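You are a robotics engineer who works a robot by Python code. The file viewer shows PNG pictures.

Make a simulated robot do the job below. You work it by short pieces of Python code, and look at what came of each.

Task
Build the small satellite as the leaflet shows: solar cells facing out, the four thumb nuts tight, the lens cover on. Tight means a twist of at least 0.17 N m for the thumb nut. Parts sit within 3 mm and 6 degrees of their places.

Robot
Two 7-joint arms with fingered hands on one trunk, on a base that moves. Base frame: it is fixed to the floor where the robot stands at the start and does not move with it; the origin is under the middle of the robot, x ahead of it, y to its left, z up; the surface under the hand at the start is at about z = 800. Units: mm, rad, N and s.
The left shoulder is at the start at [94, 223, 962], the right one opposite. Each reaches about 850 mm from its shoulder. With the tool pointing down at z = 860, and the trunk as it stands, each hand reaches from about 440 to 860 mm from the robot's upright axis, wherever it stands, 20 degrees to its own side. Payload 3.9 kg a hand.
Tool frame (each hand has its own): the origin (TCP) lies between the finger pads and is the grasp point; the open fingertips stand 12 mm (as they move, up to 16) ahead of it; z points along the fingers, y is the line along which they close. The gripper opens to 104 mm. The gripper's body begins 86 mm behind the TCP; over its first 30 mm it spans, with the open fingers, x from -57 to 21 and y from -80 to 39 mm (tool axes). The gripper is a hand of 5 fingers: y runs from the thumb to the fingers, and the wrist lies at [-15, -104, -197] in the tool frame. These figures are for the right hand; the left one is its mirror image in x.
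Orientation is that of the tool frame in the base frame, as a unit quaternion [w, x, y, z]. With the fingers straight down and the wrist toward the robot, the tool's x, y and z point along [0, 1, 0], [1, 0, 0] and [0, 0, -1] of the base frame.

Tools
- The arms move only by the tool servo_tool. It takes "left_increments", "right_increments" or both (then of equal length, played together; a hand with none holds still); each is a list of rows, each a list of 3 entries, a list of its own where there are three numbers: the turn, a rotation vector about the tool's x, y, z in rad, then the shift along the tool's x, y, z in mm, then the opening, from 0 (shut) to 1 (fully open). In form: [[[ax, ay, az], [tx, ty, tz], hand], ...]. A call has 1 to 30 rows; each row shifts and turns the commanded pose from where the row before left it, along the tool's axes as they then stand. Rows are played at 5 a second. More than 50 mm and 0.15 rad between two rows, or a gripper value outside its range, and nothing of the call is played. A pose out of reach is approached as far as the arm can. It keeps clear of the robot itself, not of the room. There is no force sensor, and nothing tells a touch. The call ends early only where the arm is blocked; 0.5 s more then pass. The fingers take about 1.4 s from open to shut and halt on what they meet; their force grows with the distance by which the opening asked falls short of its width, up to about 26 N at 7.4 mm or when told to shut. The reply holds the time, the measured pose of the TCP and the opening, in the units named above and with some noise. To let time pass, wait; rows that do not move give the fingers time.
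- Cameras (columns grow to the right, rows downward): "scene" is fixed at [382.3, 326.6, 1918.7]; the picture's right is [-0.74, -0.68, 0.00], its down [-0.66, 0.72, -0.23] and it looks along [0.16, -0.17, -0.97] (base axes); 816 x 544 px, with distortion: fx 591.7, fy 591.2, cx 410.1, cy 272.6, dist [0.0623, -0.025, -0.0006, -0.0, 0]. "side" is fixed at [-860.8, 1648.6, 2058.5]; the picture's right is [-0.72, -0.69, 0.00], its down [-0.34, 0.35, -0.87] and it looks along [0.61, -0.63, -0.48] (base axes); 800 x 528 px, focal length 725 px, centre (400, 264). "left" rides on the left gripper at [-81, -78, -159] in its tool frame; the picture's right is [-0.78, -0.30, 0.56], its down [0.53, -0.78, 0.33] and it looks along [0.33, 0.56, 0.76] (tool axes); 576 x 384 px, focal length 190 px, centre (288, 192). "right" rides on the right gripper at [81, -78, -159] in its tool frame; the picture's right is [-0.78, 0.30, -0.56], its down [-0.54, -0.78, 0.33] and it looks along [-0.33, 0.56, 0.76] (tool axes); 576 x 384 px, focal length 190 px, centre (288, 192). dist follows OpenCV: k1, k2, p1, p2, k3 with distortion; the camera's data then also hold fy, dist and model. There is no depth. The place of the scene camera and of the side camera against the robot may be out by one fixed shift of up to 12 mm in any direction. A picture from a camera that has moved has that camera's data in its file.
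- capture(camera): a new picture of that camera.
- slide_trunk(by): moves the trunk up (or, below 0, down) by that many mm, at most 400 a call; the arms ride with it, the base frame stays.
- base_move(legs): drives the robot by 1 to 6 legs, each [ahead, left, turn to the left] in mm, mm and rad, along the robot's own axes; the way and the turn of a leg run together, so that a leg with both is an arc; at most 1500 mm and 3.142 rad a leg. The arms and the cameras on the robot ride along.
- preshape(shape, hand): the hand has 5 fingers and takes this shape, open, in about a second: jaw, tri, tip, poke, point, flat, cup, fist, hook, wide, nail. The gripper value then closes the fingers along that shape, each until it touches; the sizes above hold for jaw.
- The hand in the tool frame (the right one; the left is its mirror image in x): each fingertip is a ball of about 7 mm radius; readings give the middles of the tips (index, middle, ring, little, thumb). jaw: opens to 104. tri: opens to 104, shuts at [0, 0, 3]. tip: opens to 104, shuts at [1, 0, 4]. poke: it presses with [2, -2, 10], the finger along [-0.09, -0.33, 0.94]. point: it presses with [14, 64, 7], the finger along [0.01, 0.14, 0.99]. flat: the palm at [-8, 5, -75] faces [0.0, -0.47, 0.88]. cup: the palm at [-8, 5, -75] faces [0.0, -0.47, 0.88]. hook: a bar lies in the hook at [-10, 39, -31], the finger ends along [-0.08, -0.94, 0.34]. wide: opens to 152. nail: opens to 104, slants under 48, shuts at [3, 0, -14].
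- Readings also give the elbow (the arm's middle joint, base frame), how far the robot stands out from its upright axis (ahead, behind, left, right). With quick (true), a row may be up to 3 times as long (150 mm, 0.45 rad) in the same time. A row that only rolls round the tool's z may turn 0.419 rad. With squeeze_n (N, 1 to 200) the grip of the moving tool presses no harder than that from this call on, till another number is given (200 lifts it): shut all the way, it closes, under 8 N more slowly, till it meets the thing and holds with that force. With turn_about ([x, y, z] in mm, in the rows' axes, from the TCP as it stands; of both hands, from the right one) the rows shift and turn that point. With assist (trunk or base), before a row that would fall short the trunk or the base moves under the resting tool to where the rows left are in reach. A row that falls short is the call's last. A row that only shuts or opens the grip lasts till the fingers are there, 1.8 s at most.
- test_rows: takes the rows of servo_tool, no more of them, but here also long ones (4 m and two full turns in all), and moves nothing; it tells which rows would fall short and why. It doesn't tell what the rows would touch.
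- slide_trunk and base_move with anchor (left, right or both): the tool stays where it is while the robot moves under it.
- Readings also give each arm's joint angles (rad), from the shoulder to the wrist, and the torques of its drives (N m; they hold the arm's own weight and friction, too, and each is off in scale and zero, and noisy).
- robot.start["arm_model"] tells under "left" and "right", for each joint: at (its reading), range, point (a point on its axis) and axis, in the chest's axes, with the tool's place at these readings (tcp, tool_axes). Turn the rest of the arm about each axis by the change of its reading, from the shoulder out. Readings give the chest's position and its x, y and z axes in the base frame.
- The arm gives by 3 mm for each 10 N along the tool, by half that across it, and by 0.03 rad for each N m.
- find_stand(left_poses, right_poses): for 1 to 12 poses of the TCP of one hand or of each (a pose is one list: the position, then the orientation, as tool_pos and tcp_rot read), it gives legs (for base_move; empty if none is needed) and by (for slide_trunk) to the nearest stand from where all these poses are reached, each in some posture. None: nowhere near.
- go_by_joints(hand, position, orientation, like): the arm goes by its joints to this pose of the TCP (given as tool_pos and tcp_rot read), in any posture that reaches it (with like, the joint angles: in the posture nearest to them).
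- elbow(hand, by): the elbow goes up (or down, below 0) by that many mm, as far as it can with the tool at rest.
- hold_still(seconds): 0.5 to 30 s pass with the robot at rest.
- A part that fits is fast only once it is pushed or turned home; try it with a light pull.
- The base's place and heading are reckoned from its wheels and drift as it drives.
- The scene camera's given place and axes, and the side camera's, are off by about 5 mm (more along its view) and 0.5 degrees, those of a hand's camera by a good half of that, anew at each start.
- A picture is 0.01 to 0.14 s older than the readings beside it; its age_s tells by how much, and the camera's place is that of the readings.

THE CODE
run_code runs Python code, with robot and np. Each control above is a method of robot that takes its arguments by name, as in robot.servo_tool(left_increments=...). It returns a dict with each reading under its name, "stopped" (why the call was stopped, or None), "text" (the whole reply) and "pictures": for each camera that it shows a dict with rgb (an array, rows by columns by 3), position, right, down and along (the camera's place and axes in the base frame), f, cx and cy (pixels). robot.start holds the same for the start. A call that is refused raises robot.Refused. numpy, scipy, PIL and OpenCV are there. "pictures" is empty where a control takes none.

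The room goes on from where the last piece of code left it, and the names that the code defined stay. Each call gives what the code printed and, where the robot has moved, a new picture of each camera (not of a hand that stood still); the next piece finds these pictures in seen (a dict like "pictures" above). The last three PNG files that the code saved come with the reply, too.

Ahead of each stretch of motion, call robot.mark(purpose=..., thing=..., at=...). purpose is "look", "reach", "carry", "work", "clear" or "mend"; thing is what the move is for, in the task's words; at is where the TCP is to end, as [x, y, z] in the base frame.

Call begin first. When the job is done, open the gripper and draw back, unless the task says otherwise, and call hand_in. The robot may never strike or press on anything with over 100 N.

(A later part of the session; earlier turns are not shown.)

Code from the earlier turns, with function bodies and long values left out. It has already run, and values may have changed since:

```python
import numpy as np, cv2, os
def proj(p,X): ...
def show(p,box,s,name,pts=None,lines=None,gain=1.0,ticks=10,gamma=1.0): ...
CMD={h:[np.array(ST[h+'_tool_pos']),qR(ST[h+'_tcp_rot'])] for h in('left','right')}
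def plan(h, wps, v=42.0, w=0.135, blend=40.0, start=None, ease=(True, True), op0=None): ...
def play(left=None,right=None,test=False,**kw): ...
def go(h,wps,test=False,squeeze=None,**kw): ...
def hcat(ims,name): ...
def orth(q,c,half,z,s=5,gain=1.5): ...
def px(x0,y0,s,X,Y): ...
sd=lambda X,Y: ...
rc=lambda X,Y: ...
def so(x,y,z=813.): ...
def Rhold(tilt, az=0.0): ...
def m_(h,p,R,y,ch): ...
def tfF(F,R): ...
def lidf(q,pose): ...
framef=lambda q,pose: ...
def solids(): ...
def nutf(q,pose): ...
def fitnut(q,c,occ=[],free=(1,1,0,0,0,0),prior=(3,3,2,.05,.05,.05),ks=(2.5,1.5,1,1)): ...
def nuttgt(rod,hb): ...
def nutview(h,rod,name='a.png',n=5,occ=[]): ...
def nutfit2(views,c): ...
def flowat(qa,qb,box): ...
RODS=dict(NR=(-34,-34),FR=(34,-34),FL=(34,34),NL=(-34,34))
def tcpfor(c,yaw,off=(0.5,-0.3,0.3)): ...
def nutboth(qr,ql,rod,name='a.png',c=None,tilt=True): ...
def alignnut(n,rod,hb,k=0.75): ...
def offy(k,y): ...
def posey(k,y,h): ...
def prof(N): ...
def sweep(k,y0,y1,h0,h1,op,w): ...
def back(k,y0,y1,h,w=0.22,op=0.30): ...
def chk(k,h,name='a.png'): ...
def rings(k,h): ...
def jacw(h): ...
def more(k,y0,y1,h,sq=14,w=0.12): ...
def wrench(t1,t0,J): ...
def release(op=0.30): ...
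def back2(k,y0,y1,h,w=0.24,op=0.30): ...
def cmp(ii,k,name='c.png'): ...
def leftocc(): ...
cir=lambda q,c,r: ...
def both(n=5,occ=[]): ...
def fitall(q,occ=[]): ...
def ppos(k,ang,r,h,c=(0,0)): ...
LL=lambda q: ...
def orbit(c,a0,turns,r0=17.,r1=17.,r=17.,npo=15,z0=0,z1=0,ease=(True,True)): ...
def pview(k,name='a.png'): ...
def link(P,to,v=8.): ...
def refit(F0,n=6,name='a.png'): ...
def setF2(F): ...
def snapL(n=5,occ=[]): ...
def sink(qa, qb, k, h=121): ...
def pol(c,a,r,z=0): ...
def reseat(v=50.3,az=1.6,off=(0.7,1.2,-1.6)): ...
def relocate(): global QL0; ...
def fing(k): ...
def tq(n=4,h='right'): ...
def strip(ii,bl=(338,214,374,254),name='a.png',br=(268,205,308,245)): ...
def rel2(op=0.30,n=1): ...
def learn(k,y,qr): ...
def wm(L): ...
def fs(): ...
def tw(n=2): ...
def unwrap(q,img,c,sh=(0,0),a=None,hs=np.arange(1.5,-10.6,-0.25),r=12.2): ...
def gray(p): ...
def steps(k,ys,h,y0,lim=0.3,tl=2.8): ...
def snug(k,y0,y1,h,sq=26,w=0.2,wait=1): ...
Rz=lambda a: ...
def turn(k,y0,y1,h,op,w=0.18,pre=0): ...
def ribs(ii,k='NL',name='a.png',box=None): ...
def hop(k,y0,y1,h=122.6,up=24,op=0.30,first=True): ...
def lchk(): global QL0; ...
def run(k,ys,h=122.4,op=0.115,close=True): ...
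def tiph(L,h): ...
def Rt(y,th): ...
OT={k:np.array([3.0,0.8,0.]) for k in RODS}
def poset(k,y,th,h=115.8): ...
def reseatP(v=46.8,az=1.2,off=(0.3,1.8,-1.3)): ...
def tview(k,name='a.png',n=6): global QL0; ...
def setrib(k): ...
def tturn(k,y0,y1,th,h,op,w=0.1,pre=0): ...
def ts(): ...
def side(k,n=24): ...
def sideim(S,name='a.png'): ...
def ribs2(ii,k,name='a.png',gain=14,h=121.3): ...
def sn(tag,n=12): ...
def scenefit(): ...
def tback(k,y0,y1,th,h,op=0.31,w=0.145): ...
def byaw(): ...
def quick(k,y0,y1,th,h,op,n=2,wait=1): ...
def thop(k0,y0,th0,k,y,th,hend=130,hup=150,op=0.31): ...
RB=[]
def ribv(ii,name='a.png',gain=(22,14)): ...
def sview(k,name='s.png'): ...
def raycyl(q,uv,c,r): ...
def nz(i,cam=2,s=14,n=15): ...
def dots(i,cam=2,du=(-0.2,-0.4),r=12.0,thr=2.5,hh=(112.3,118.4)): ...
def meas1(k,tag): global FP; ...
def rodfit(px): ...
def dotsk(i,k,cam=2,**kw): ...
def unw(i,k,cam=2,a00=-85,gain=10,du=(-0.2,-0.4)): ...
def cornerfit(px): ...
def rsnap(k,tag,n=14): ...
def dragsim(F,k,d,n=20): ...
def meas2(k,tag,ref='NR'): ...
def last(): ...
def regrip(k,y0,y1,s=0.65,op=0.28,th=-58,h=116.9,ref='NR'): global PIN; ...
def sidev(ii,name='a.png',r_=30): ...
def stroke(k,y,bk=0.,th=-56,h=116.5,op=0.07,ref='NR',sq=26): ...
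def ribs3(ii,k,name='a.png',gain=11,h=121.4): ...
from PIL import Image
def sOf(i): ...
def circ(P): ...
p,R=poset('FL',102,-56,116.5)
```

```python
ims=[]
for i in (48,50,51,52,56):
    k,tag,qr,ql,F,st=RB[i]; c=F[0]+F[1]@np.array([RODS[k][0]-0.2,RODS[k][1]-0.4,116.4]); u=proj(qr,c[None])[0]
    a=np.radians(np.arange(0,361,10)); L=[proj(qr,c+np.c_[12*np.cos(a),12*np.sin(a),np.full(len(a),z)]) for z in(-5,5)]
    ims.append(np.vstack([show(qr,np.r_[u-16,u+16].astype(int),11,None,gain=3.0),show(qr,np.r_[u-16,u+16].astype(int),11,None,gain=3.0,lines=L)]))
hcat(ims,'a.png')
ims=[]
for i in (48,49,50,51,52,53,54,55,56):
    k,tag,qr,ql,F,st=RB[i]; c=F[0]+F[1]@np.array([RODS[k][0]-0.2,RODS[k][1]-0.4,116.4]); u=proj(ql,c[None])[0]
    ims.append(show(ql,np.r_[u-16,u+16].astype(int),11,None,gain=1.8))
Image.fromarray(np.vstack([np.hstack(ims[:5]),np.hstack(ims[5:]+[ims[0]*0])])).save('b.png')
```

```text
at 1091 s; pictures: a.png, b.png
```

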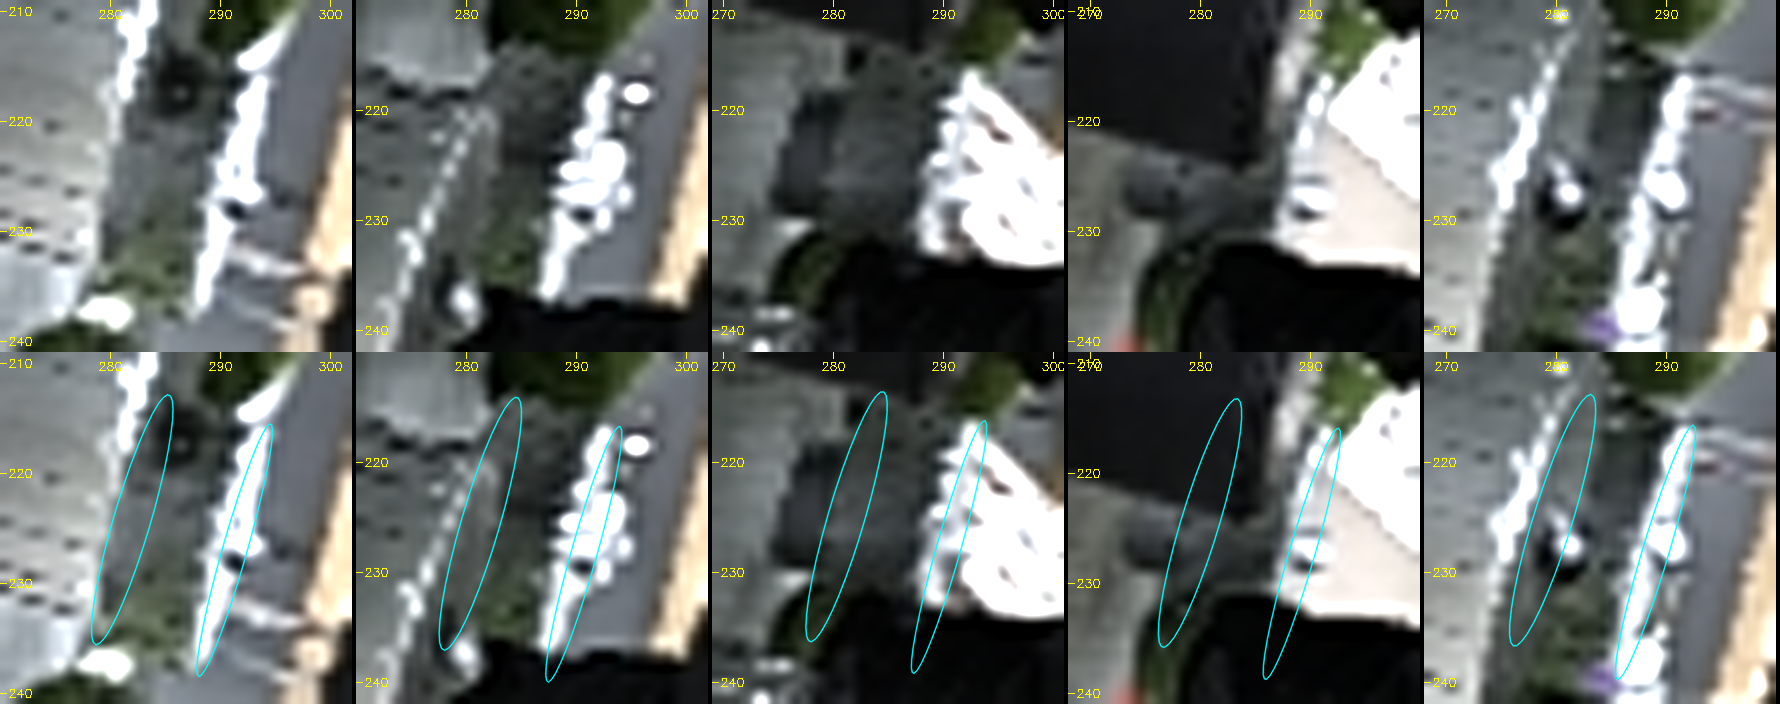

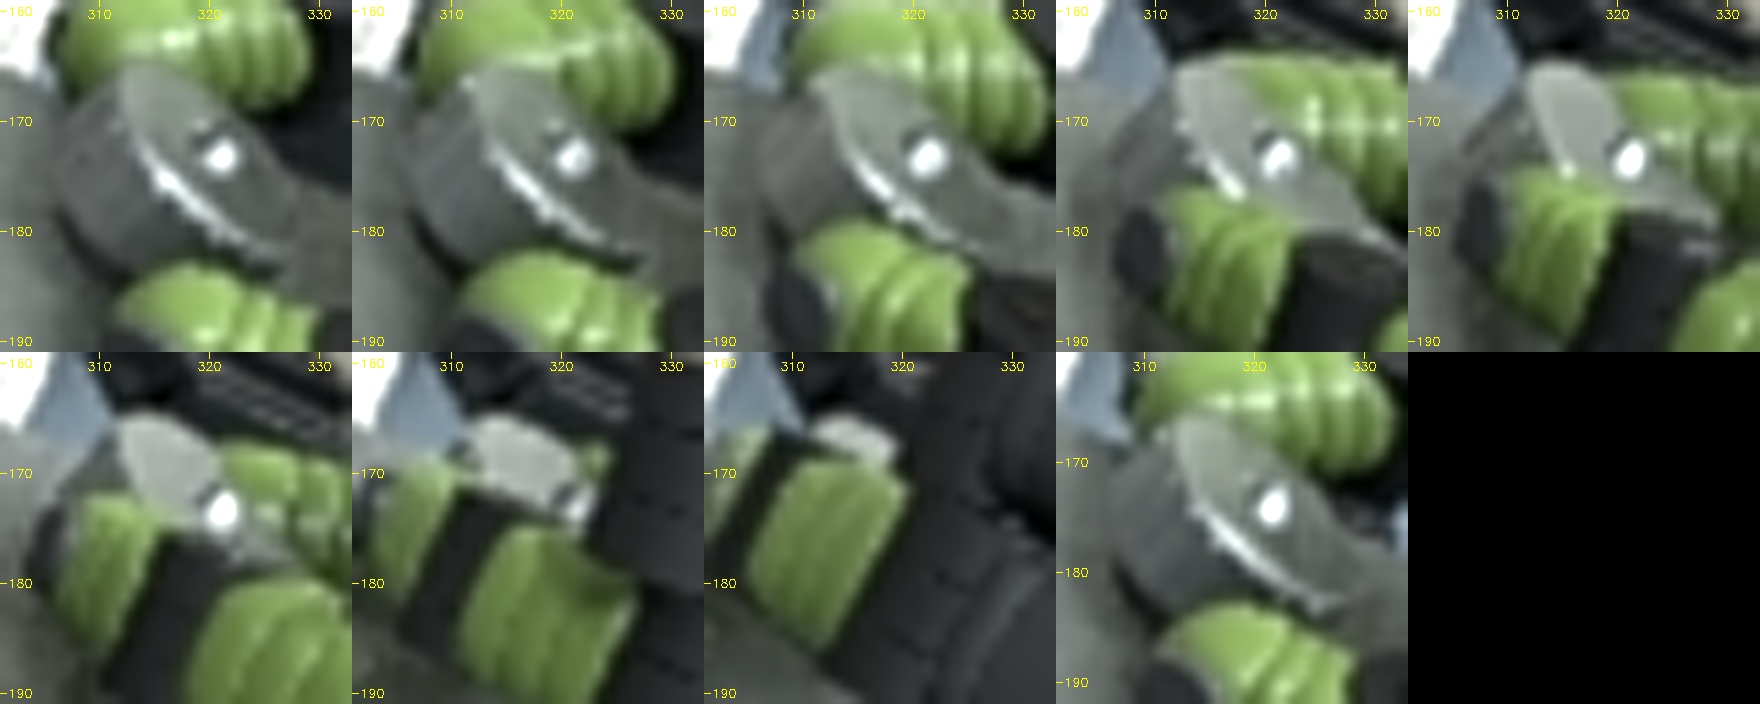

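```python
robot.mark(purpose='work',thing='thumb nut (far left)',at=[float(x) for x in poset('FL',130,-56,116.3)[0]])
p,R=CMD['right']; f=R[:,2]*[1,1,0]; f/=np.linalg.norm(f)
play(right=[(p-0.5*f,R,0.07)],squeeze_n=12)
stroke('FL',153,bk=1.2,h=116.3,sq=16,ref='FR'); print(np.round(sOf(len(RB)-1),1)); dots(len(RB)-1,thr=1.5)
```

```text
t 1092.0 right pos [412.2 173.8 918.5] yaw 161.5 err [ 2.  -2.6 -0.1] rot [ 5. -5. -8.] grip 19.5 q [ 0.85  0.58 -1.22  1.59  2.06 -1.08 -2.59]
t 1092.8 right pos [408.8 169.6 917.3] yaw 152.7 err [-0.6 -6.4 -1.1] rot [-1. -4. -5.] grip 15.9 q [ 0.82  0.65 -1.25  1.71  2.   -0.88 -2.46]
  tw 0.363 t [9.87, -1.87, 8.2, 3.66, 0.59, 1.2, 0.07] tips [[1.8, 7.7, 2.1], [2.2, -7.7, 0.1]] grip 15.9 L [0.08, -2.37, -0.04]
   body [388.4 142.5] 7.20
57 153 nut in tool [-4.5  0.3 10.9] s 9.2 tips h [116.0, 116.9] yaw 152.4 seen-cmd [ 2.9 -6.1  0.1]
57 153 view -95 (off-view, phase, strength) [(-36, 6.4, 3), (-25, 16.7, 4), (-25, 17.2, 3), (42, 12.2, 4)]
57 153 view 136 (off-view, phase, strength) [(-21, 17.9, 3), (28, 12.3, 10)]
   ref FR [(9, 9.7), (9, 9.7), (10, 9.8), (16, 16.4), (16, 16.4), (16, 16.5), (27, 9.5), (27, 9.5), (27, 9.6)]
[  9.2   0.3  -0.2 152.4   7.2]
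57 153 view -95 (off-view, phase, strength) [(-36, 6.4, 3), (-25, 16.7, 4), (-25, 17.2, 3), (16, 4.0, 2), (42, 12.2, 4)]
at 1093 s; pictures: scene, right, left, side, s_.png
```

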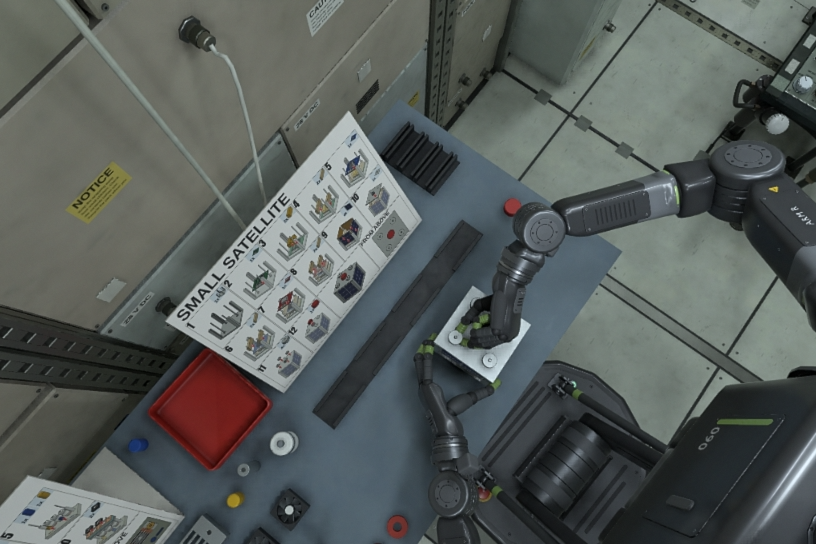

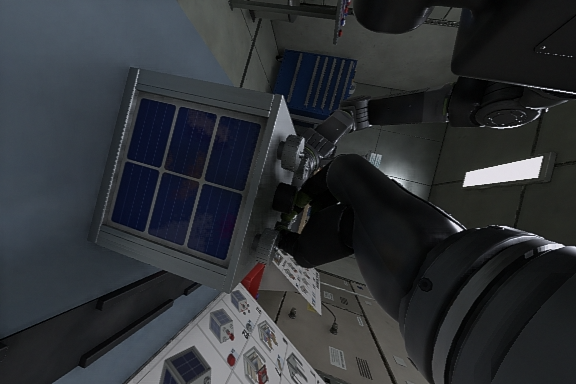

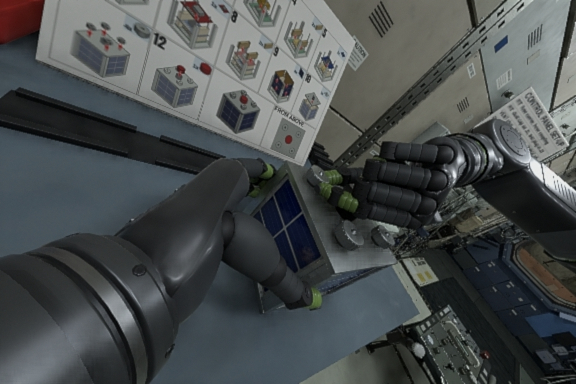

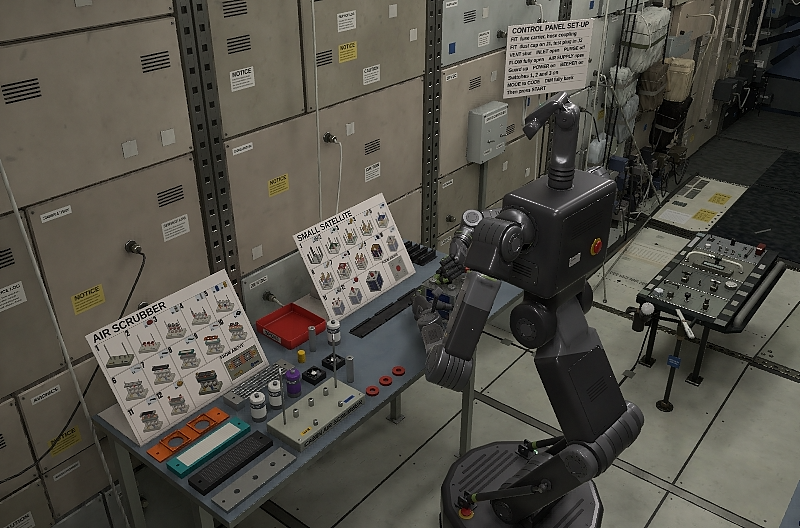

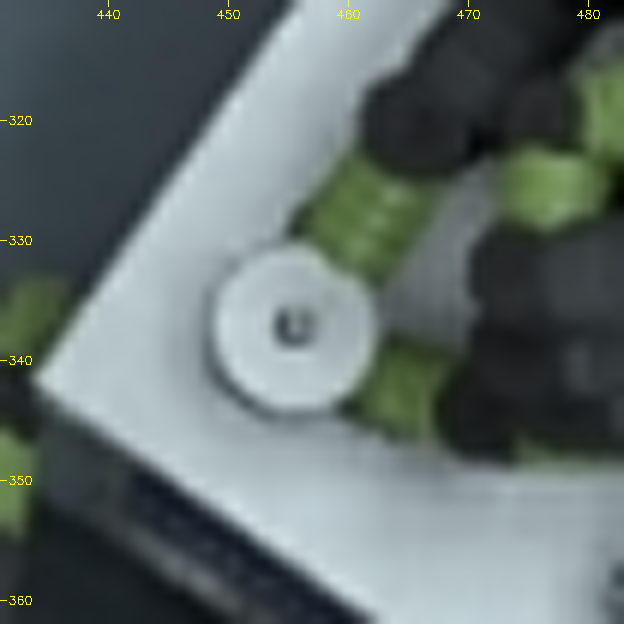

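```python
p,R=CMD['right']; f=R[:,2]*[1,1,0]; f/=np.linalg.norm(f)
PIN=np.array([0,0,3.1+(0.3-0.27)/0.85]); print(OT['NR'])
pb=p-9*f+[0,0,1]; pu=pb-3*f+[0,0,30]; ph,Rh=poset('NR',166,-56,146); pe,Re=poset('NR',166,-56,133)
P=[(p-5*f,R,0.07)]+plan('right',[(pb,R,0.12,5),(pu,R,0.28,10),(ph,Rh,0.28,20),(pe,Re,0.28,9)],start=(p-5*f,R),blend=[3,12,8],ease=(False,True),w=0.1)
print(len(P)); play(right=P,test=True)
robot.mark(purpose='reach',thing='thumb nut (near right)',at=[float(x) for x in pe])
play(right=P,squeeze_n=16)
F,a=byaw(); setF2((F[0]+[0.08,0.2,0],F[1])); F,a=byaw(); setF2((F[0]+[0.08,0.2,0],F[1])); lchk()
meas2('NR','hover',ref='FR'); print(np.round(sOf(len(RB)-1),1))
for k_ in ('FL','NL'): dotsk(len(RB)-1,k_)
```

```text
[ 2.6 -1.6  0.2]
11
11 rows; every row is in reach
right fingertips at the last pose, as now bent (base frame): [[345.0, 103.0, 930.0], [344.0, 57.0, 972.0], [348.0, 61.0, 990.0], [348.0, 63.0, 1004.0], [359.0, 98.0, 931.0]]
t 1095.6 right pos [353.4 100.5 932.7] yaw 165.5 err [ 2.  -1.  -1.7] rot [ 4. -2. -9.] grip 30.1 q [ 0.79  0.84 -1.2   1.83  2.14 -1.13 -2.66]
   body [389.  142.1] 7.07
   body [389.  142.1] 7.08
camfit L edges 132 0.09 holes 0 moved [0.31 0.49 0.96]
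left seen [382.6 191.9 869.3] yaw 7.67 minus cmd [ 1.8  3.7 -1.1] [ 0.5 -3.8  9.3]
left tips [[64.8, 50.3, 76.3], [63.1, 52.5, 59.1], [-66.2, 51.9, 68.7]] 117.2
  tw 0.266 t [9.32, 4.95, 7.71, 4.62, 1.0, 0.14, 0.09] tips [[-0.1, 21.3, 4.8], [-0.1, -21.9, 3.2]] grip 30.1 L [0.05, -1.58, -0.05]
   body [389.  142.1] 7.07
58 hover nut in tool [12.  -4.1 13.9] s 2.4 tips h [131.4, 132.3] yaw 165.3 seen-cmd [ 2.4 -1.1 -0.5]
58 hover view -82 (off-view, phase, strength) [(-28, 8.8, 8), (-9, 9.6, 13), (8, 8.6, 3), (8, 9.0, 4), (38, 3.0, 13), (39, 3.4, 14)]
58 hover view 110 (off-view, phase, strength) [(-16, 14.7, 3), (27, 3.4, 4)]
   ref FR [(-37, 16.5), (-19, 16.8), (17, 16.7), (28, 9.9), (29, 10.5)]
[  2.4  -4.1 -15.6 165.3   7.1]
58 hover view -97 (off-view, phase, strength) [(-42, 16.4, 12), (-33, 7.2, 7), (-29, 11.4, 4), (-14, 8.2, 6), (-10, 11.8, 6), (14, 17.7, 8), (26, 11.9, 13), (42, 10.4, 26), (43, 11.0, 15)]
58 hover view -82 (off-view, phase, strength) [(-32, 4.8, 4), (-22, 14.3, 6), (-15, 3.8, 18), (17, 0.0, 4), (30, 12.4, 3)]
at 1096 s; pictures: scene, right, side, s_.png
```

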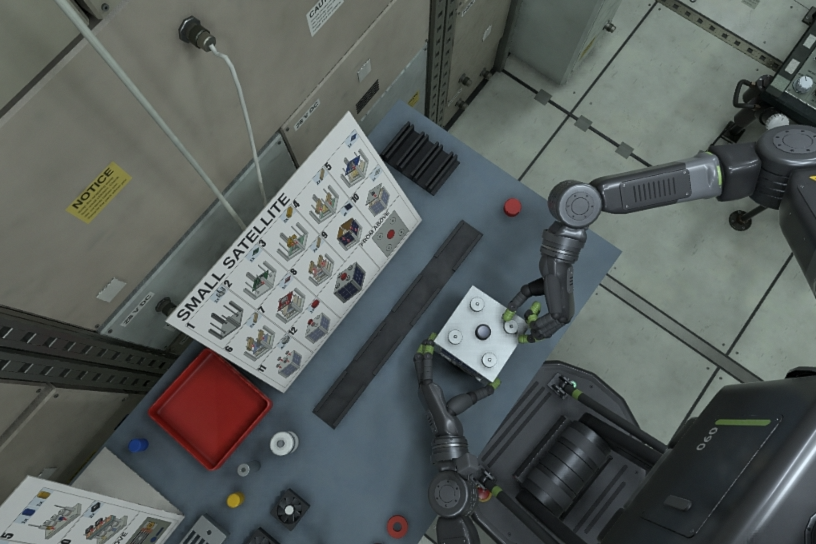

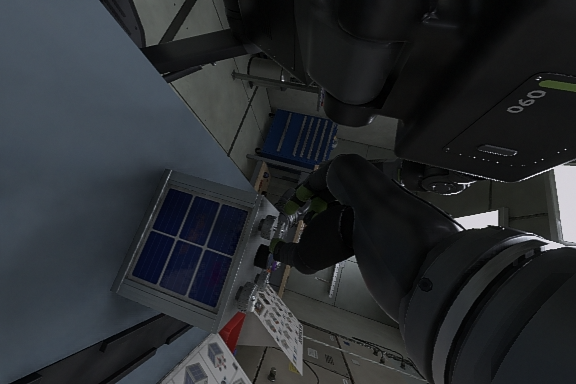

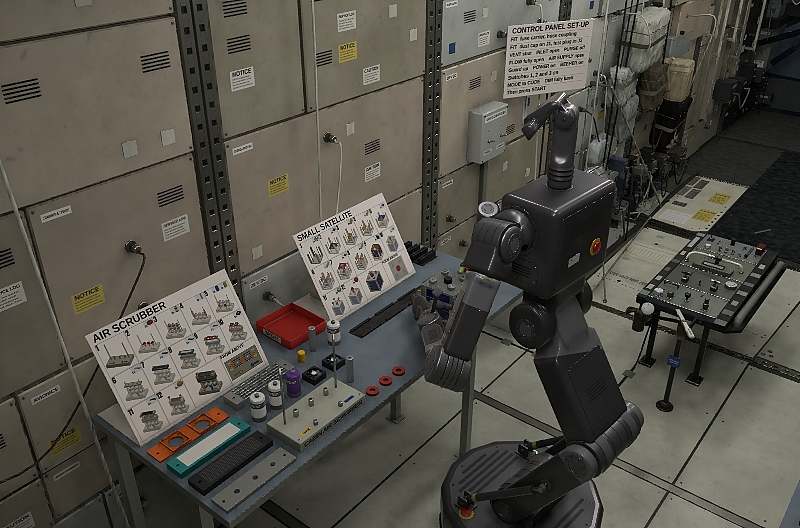

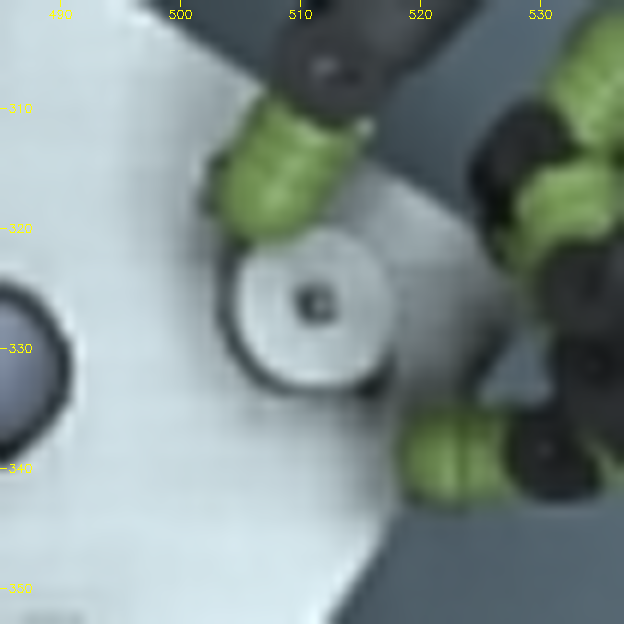

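```python
OT['NR']=np.array([2.6,-1.2,-0.3]); PIN=np.array([0,0,3.1+(0.2-0.27)/0.85])
pb,Rb=poset('NR',166,-56,116.3)
robot.mark(purpose='reach',thing='thumb nut (near right)',at=[float(x) for x in pb])
p,R=CMD['right']; pm=pb+[0,0,10]
go('right',[(pm,Rb,0.28,6),(pb,Rb,0.28,5)],blend=4,squeeze=16)
meas2('NR','o166',ref='FR'); print(np.round(sOf(len(RB)-1),1))
```

```text
t 1097.0 right pos [358.5 103.3 916.5] yaw 165.5 err [ 2.2  0.1 -1.6] rot [ 4. -2. -9.] grip 30.1 q [ 0.77  0.81 -1.21  1.77  2.13 -1.13 -2.7 ]
  tw 0.238 t [8.9, 5.25, 8.0, 4.09, 0.99, 0.07, 0.07] tips [[-0.1, 21.3, 4.8], [-0.1, -21.9, 3.2]] grip 30.1 L [0.03, -1.49, -0.05]
   body [389.  142.1] 7.13
59 o166 nut in tool [0.9 0.1 2.6] s -0.7 tips h [115.8, 116.7] yaw 165.4 seen-cmd [ 2.4 -0.9  0.2]
59 o166 view -81 (off-view, phase, strength) [(-31, 7.2, 15), (-30, 8.1, 12), (-19, 1.3, 3), (18, 1.8, 11), (35, 1.4, 9)]
59 o166 view 110 (off-view, phase, strength) [(5, 17.6, 3), (43, 1.3, 5)]
   ref FR [(-40, 15.2), (-21, 16.0), (-3, 16.1), (9, 9.5), (9, 9.8), (15, 15.9), (27, 9.9), (45, 9.5)]
[ -0.7   0.1   0.  165.4   7.1]
at 1097 s; pictures: scene, right, side, s_.png
```

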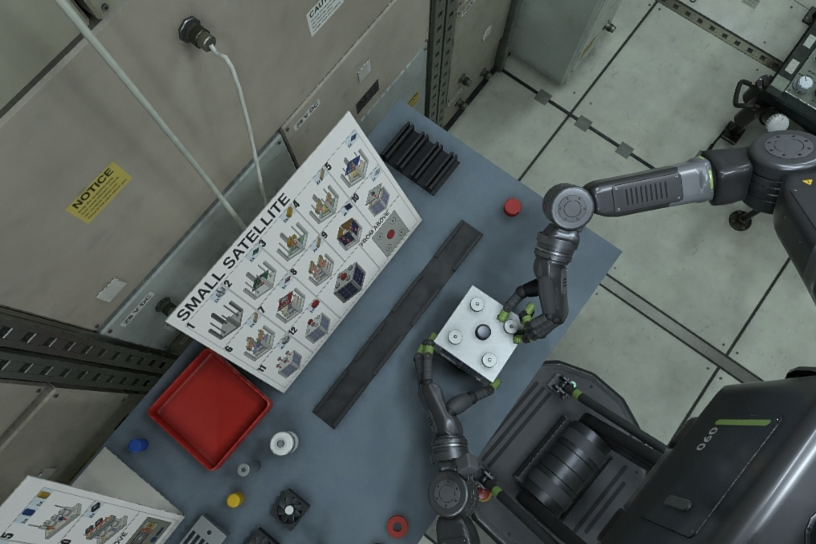

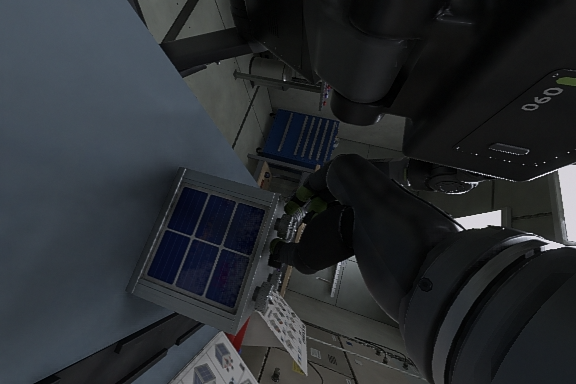

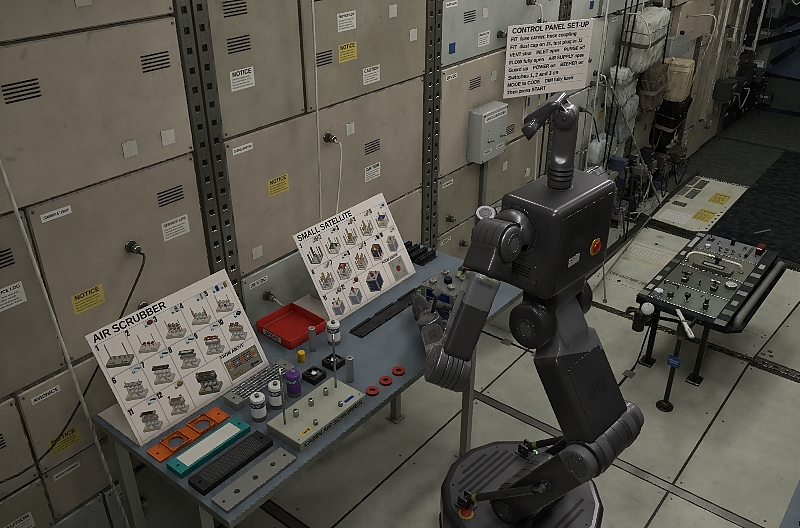

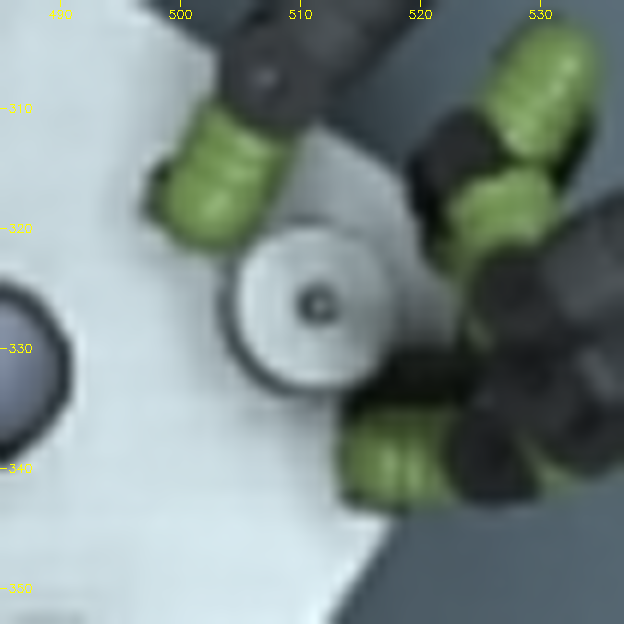

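```python
robot.mark(purpose='work',thing='thumb nut (near right)',at=[float(x) for x in poset('NR',125,-56,116.3)[0]])
p,R=CMD['right']; f=R[:,2]*[1,1,0]; f/=np.linalg.norm(f)
play(right=[(p-1.3*f,R,0.28),(p-1.3*f,R,0.07)],squeeze_n=8); meas2('NR','c8',ref='FR'); print(np.round(sOf(len(RB)-1),1))
```

```text
t 1099.1 right pos [358.3 102.2 916.3] yaw 165.4 err [ 2.3  0.3 -1.8] rot [  2.  -3. -10.] grip 22.9 q [ 0.77  0.81 -1.21  1.78  2.13 -1.13 -2.7 ]
  tw 0.249 t [8.41, 5.22, 7.18, 4.47, 1.26, -0.42, 0.11] tips [[0.0, 16.2, 2.9], [0.3, -16.8, 3.2]] grip 22.9 L [0.05, -1.14, -0.01]
   body [388.8 141.5] 7.04
60 c8 nut in tool [0.8 0.9 3.4] s 0.1 tips h [117.2, 116.8] yaw 165.3 seen-cmd [ 2.9 -1.2  0.6]
60 c8 view -81 (off-view, phase, strength) [(-30, 8.5, 7), (-12, 8.2, 8), (6, 8.5, 5), (18, 2.5, 9), (36, 2.3, 8)]
60 c8 view 110 (off-view, phase, strength) [(-16, 15.1, 3)]
   ref FR [(-39, 15.9), (-39, 16.2), (-20, 16.7), (16, 16.8), (27, 9.9), (27, 10.4)]
[  0.1   0.9  -0.4 165.3   7. ]
at 1099 s; pictures: scene, right, side, s_.png
```

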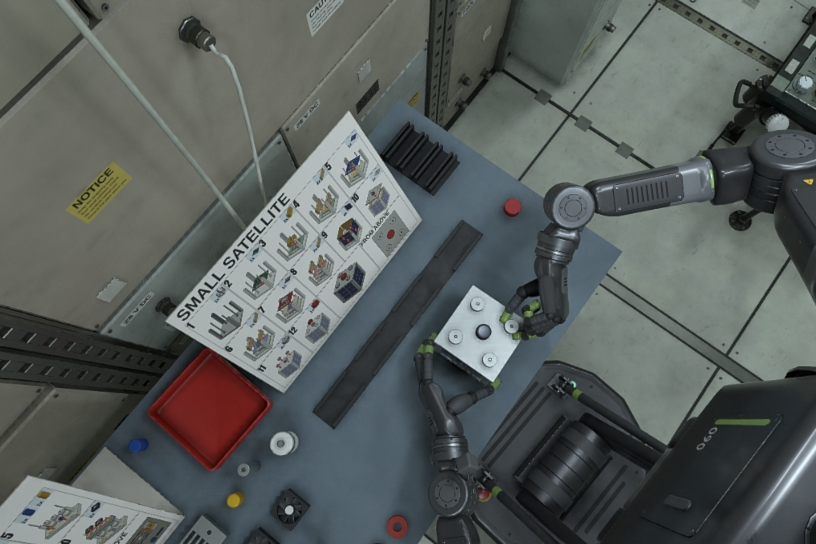

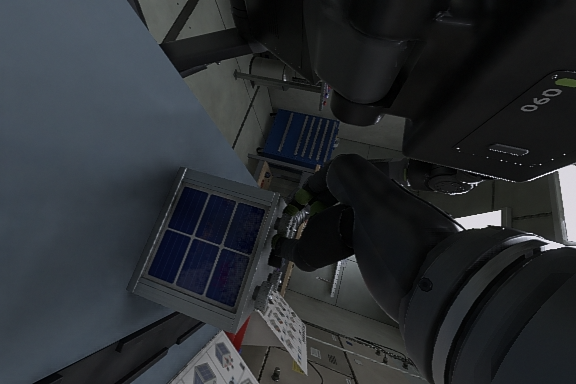

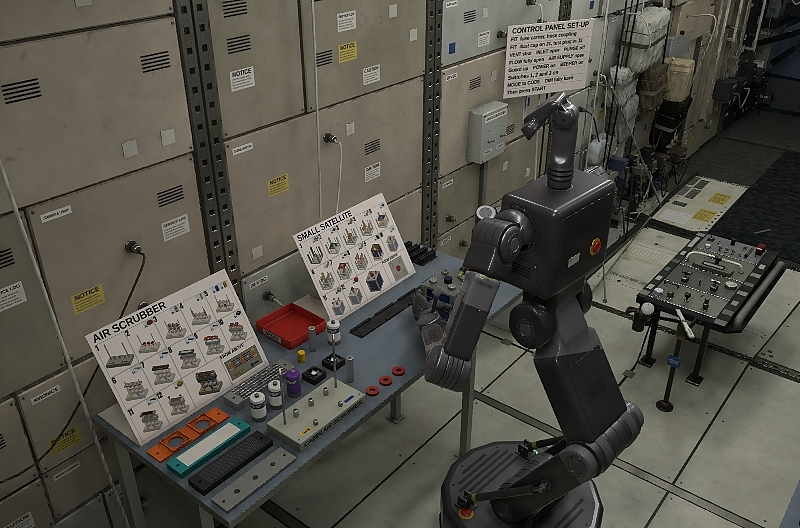

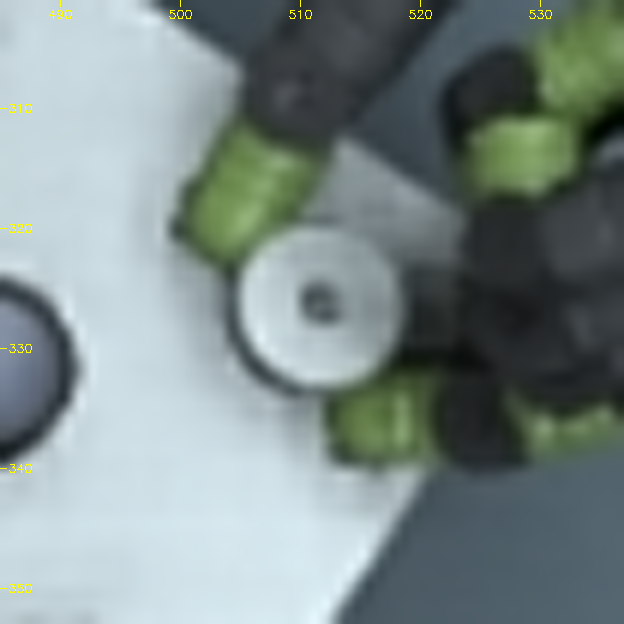

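```python
stroke('NR',155,bk=1.6,h=116.0,sq=14,ref='FR'); print(np.round(sOf(len(RB)-1),1))
```

```text
t 1099.9 right pos [356.9 101.6 916.9] yaw 154.8 err [ 1.7 -0.3 -0.9] rot [ 6. -3. -4.] grip 19.1 q [ 0.72  0.89 -1.22  1.9   2.08 -0.91 -2.59]
  tw 0.188 t [6.61, 6.71, 6.05, 4.72, 0.85, -0.48, 0.13] tips [[2.2, 11.6, 2.5], [0.2, -14.0, 2.3]] grip 19.1 L [0.08, -0.61, 0.0]
   body [387.  139.5] 6.71
61 155 nut in tool [1.7 0.7 2.5] s -1.2 tips h [115.9, 117.7] yaw 154.5 seen-cmd [ 1.7 -1.7  1.1]
61 155 view -91 (off-view, phase, strength) [(-21, 6.7, 13), (-16, 11.9, 4), (-10, 0.5, 3), (24, 16.5, 5), (30, 4.5, 4), (40, 14.2, 4)]
61 155 view 109 (off-view, phase, strength) [(-16, 14.5, 3)]
   ref FR [(0, 9.7), (18, 9.6), (18, 10.0), (25, 16.5), (35, 9.2), (37, 10.5)]
[ -1.2   0.7  -0.7 154.5   6.7]
at 1100 s; pictures: scene, right, side, s_.png
```

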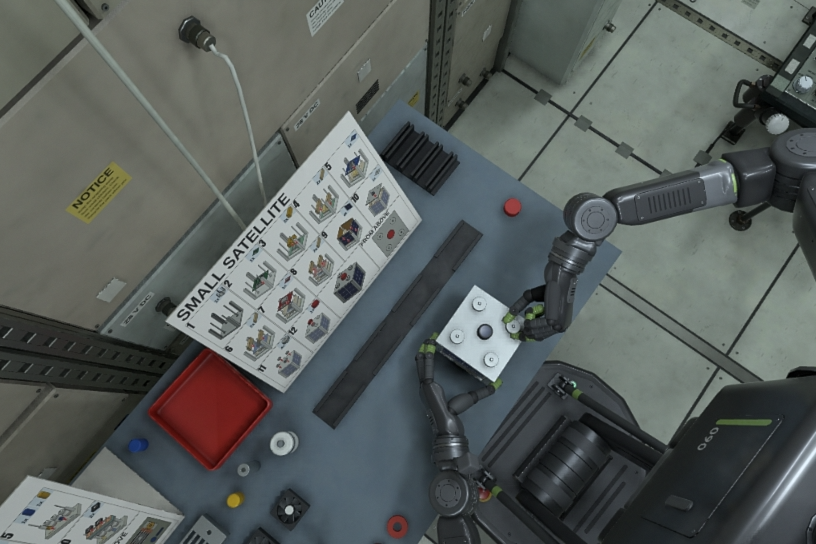

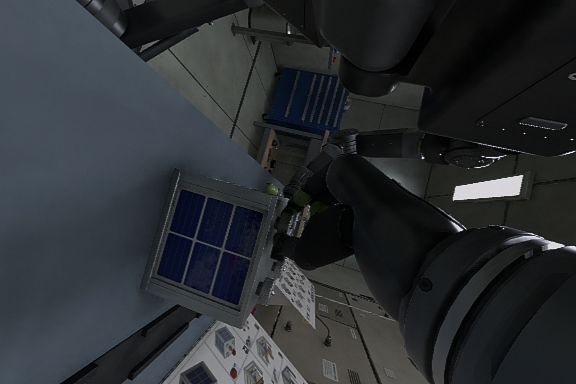

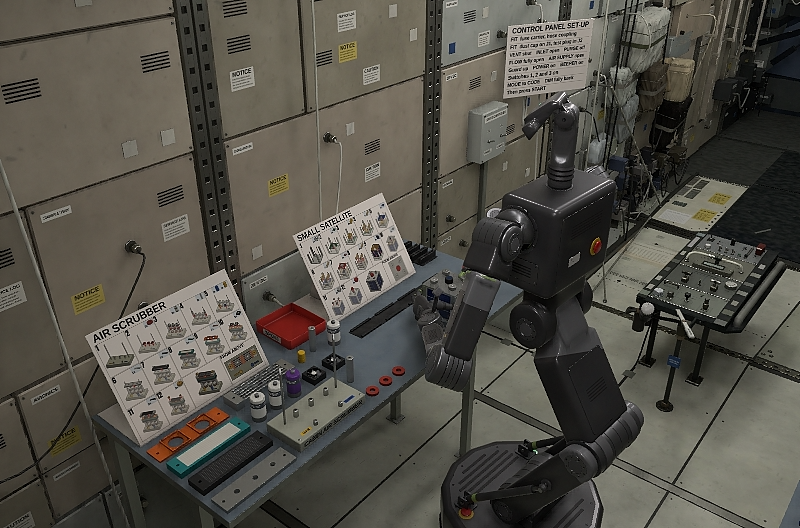

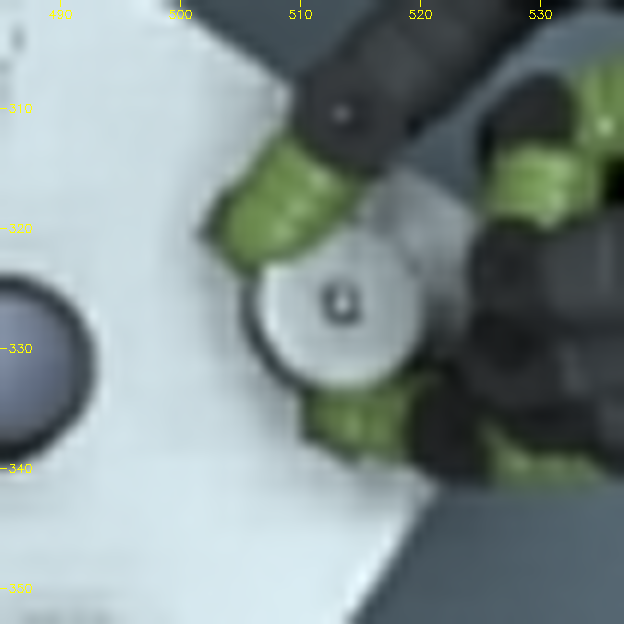

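```python
stroke('NR',144,bk=1.6,h=115.8,sq=16,ref='FR'); print(np.round(sOf(len(RB)-1),1))
```

```text
t 1100.6 right pos [358.1 102.9 916.6] yaw 143.8 err [ 3.6  0.6 -1. ] rot [ 5. -6. -4.] grip 14.2 q [ 0.67  0.95 -1.23  2.02  1.96 -0.68 -2.43]
  tw 0.201 t [5.13, 8.79, 4.08, 4.84, 0.72, -1.03, 0.28] tips [[1.4, 9.6, 2.4], [-0.6, -8.4, 1.2]] grip 14.2 L [0.2, 0.64, 0.09]
   body [384.2 136.4] 6.15
62 144 nut in tool [ 5.8  1.8 -3.3] s -8.3 tips h [116.7, 119.2] yaw 143.1 seen-cmd [4.1 0.2 1.5]
62 144 view -101 (off-view, phase, strength) [(-43, 11.8, 9), (12, 12.1, 5), (23, 5.7, 7), (42, 6.2, 12), (42, 6.6, 14)]
62 144 view 109 (off-view, phase, strength) []
   ref FR [(-38, 17.6), (-20, 17.2), (-2, 17.3), (16, 16.9), (16, 17.3), (27, 10.6), (35, 0.2)]
[ -8.3   1.8  -0.8 143.1   6.1]
at 1101 s; pictures: scene, right, left, side, s_.png
```

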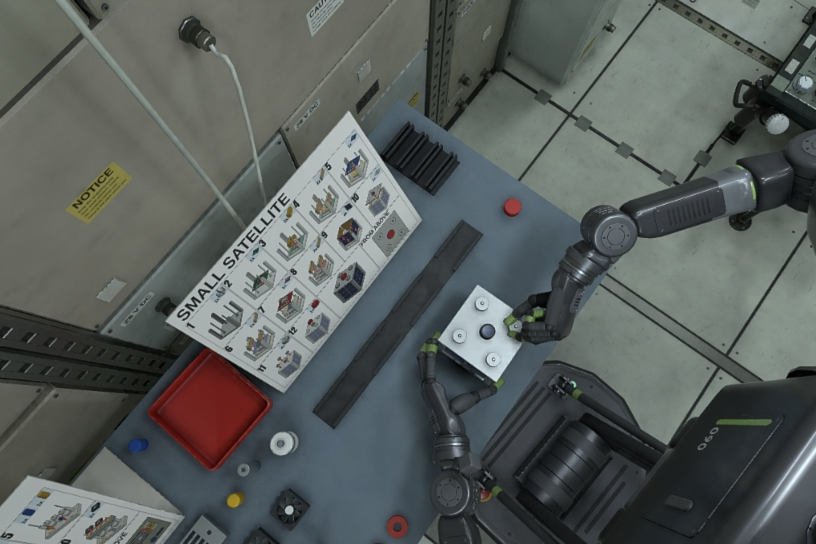

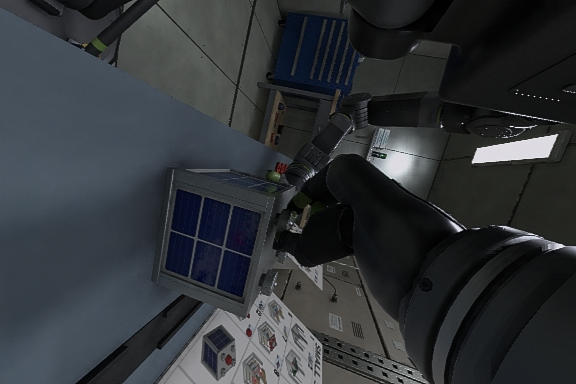

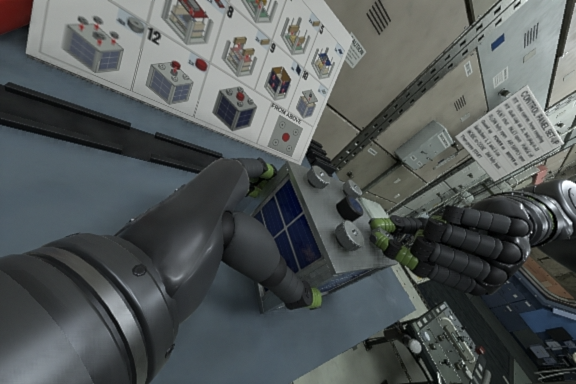

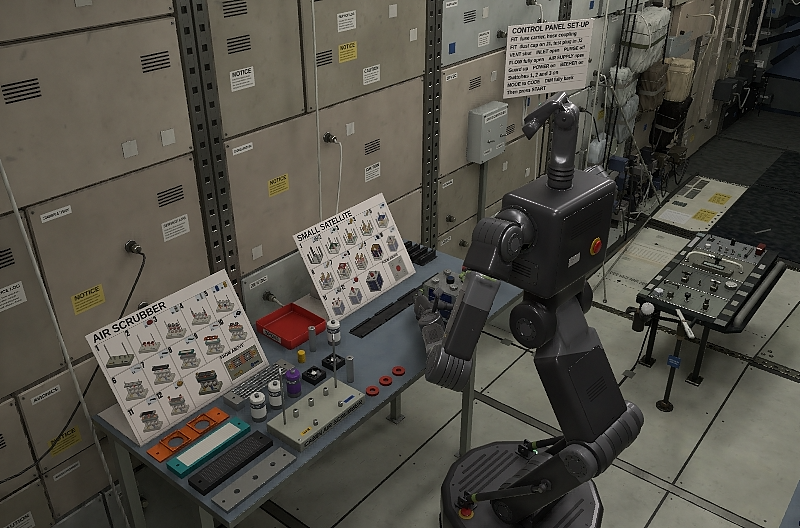

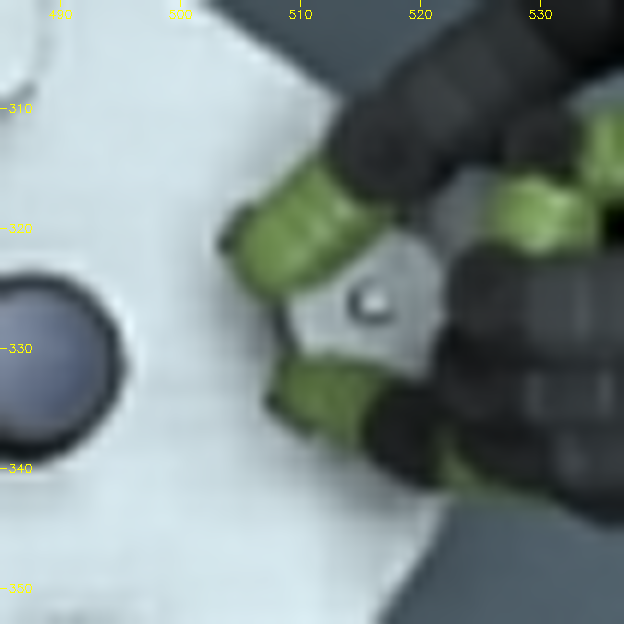

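```python
p,R=CMD['right']; f=R[:,2]*[1,1,0]; f/=np.linalg.norm(f)
robot.mark(purpose='clear',thing='thumb nut (near right)',at=[float(x) for x in p])
play(right=[(p+2.5*f,R,0.18),(p+1.5*f,R,0.29),(p+1.0*f,R,0.29)],squeeze_n=8)
F,a=byaw(); setF2((F[0]+[0.08,0.2,0],F[1])); F,a=byaw(); setF2((F[0]+[0.08,0.2,0],F[1])); lchk()
meas2('NR','o144',ref='FR'); print(np.round(sOf(len(RB)-1),1))
```

```text
t 1102.4 right pos [355.7 101.2 917.1] yaw 143.8 err [ 0.6 -1.9 -0.5] rot [ 0. -3. -3.] grip 32.0 q [ 0.66  0.96 -1.23  2.02  1.97 -0.68 -2.43]
   body [384.1 136.4] 6.07
   body [384.1 136.4] 6.06
camfit L edges 116 0.07 holes 0 moved [-0.04  1.22  1.23]
left seen [379.6 187.6 869.4] yaw 6.88 minus cmd [-1.3 -0.6 -1.1] [-0.5 -3.9 -4.5]
left tips [[64.8, 51.2, 75.8], [63.0, 53.2, 59.0], [-66.4, 52.0, 68.4]] 115.2
  tw 0.186 t [6.17, 7.04, 6.46, 4.72, 0.56, -0.05, 0.11] tips [[1.1, 23.3, 4.4], [0.2, -22.7, 3.0]] grip 32.0 L [0.17, 0.29, 0.07]
   body [384.1 136.4] 6.05
63 o144 nut in tool [ 3.5  1.1 -0.9] s -5.0 tips h [115.2, 117.0] yaw 143.2 seen-cmd [ 0.8 -2.9  0.9]
63 o144 view -102 (off-view, phase, strength) [(-43, 10.7, 10), (-42, 11.5, 4), (-25, 11.2, 6), (-24, 12.1, 12), (-6, 12.0, 17), (6, 5.5, 16), (24, 6.1, 11), (42, 5.7, 8)]
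63 o144 view 109 (off-view, phase, strength) [(0, 12.8, 3), (11, 5.3, 5)]
   ref FR [(-39, 15.8), (-21, 16.3), (-3, 16.4), (-2, 16.7), (15, 16.4), (27, 9.8), (27, 10.2), (34, 17.4), (45, 10.0)]
[ -5.    1.1  -0.2 143.2   6.1]
at 1102 s; pictures: scene, right, side, s_.png
```

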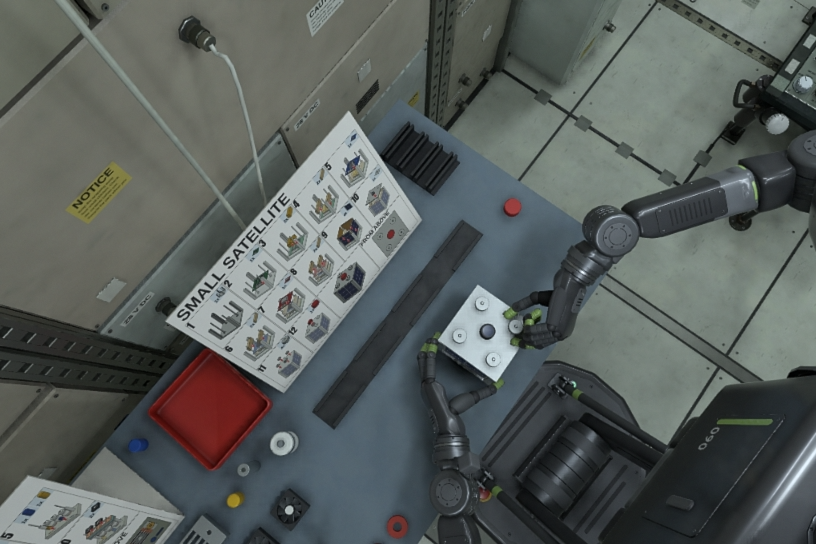

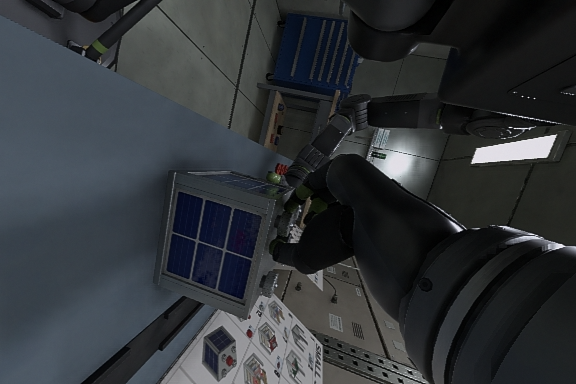

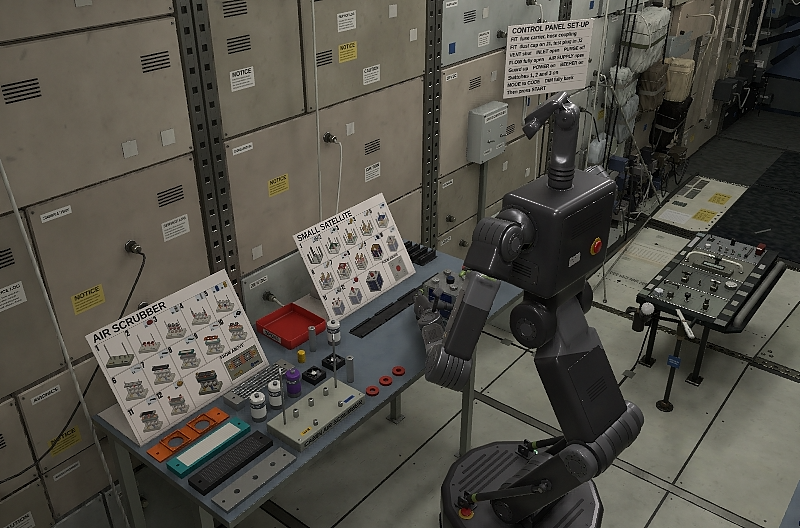

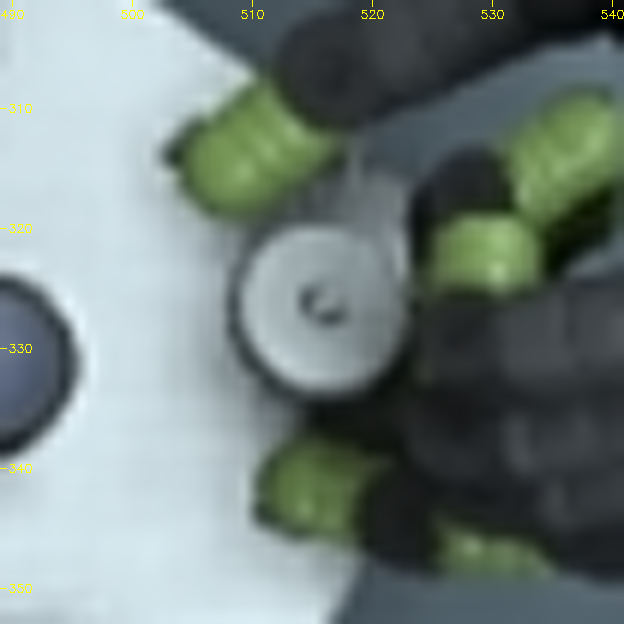

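```python
OT['NR']=np.array([2.0,-1.8,0.3]); PIN=np.array([0,0,3.1+(0.7-0.27)/0.85])
pb,Rb=poset('NR',146,-56,116.2)
robot.mark(purpose='reach',thing='thumb nut (near right)',at=[float(x) for x in pb])
go('right',[(pb,Rb,0.29,3)],squeeze=8,w=0.03)
meas2('NR','o146',ref='FR'); print(np.round(sOf(len(RB)-1),1))
```

```text
t 1104.3 right pos [352.1  97.9 916. ] yaw 145.5 err [ 1.8 -0.6 -1.7] rot [ 3. -3. -8.] grip 30.9 q [ 0.65  0.96 -1.22  2.01  2.   -0.72 -2.47]
  tw 0.235 t [7.66, 6.5, 6.96, 4.71, 0.7, 0.31, 0.07] tips [[0.9, 21.1, 3.2], [0.2, -22.7, 3.0]] grip 30.9 L [0.19, 0.27, 0.07]
   body [384.3 136.5] 6.05
64 o146 nut in tool [0.5 0.2 4.1] s 0.8 tips h [116.5, 117.2] yaw 145.0 seen-cmd [ 1.6 -2.3  1.1]
64 o146 view -101 (off-view, phase, strength) [(-42, 12.5, 17), (-37, 17.8, 3), (-24, 12.5, 10), (5, 6.1, 10), (43, 7.6, 12)]
64 o146 view 109 (off-view, phase, strength) [(-42, 7.0, 3), (-26, 4.8, 4), (-10, 2.5, 3), (8, 2.5, 3), (23, 17.4, 3)]
   ref FR [(10, 12.2), (10, 12.5), (17, 1.3), (29, 12.9), (29, 13.3)]
[  0.8   0.2  -0.5 145.    6.1]
at 1104 s; pictures: scene, right, side, s_.png
```

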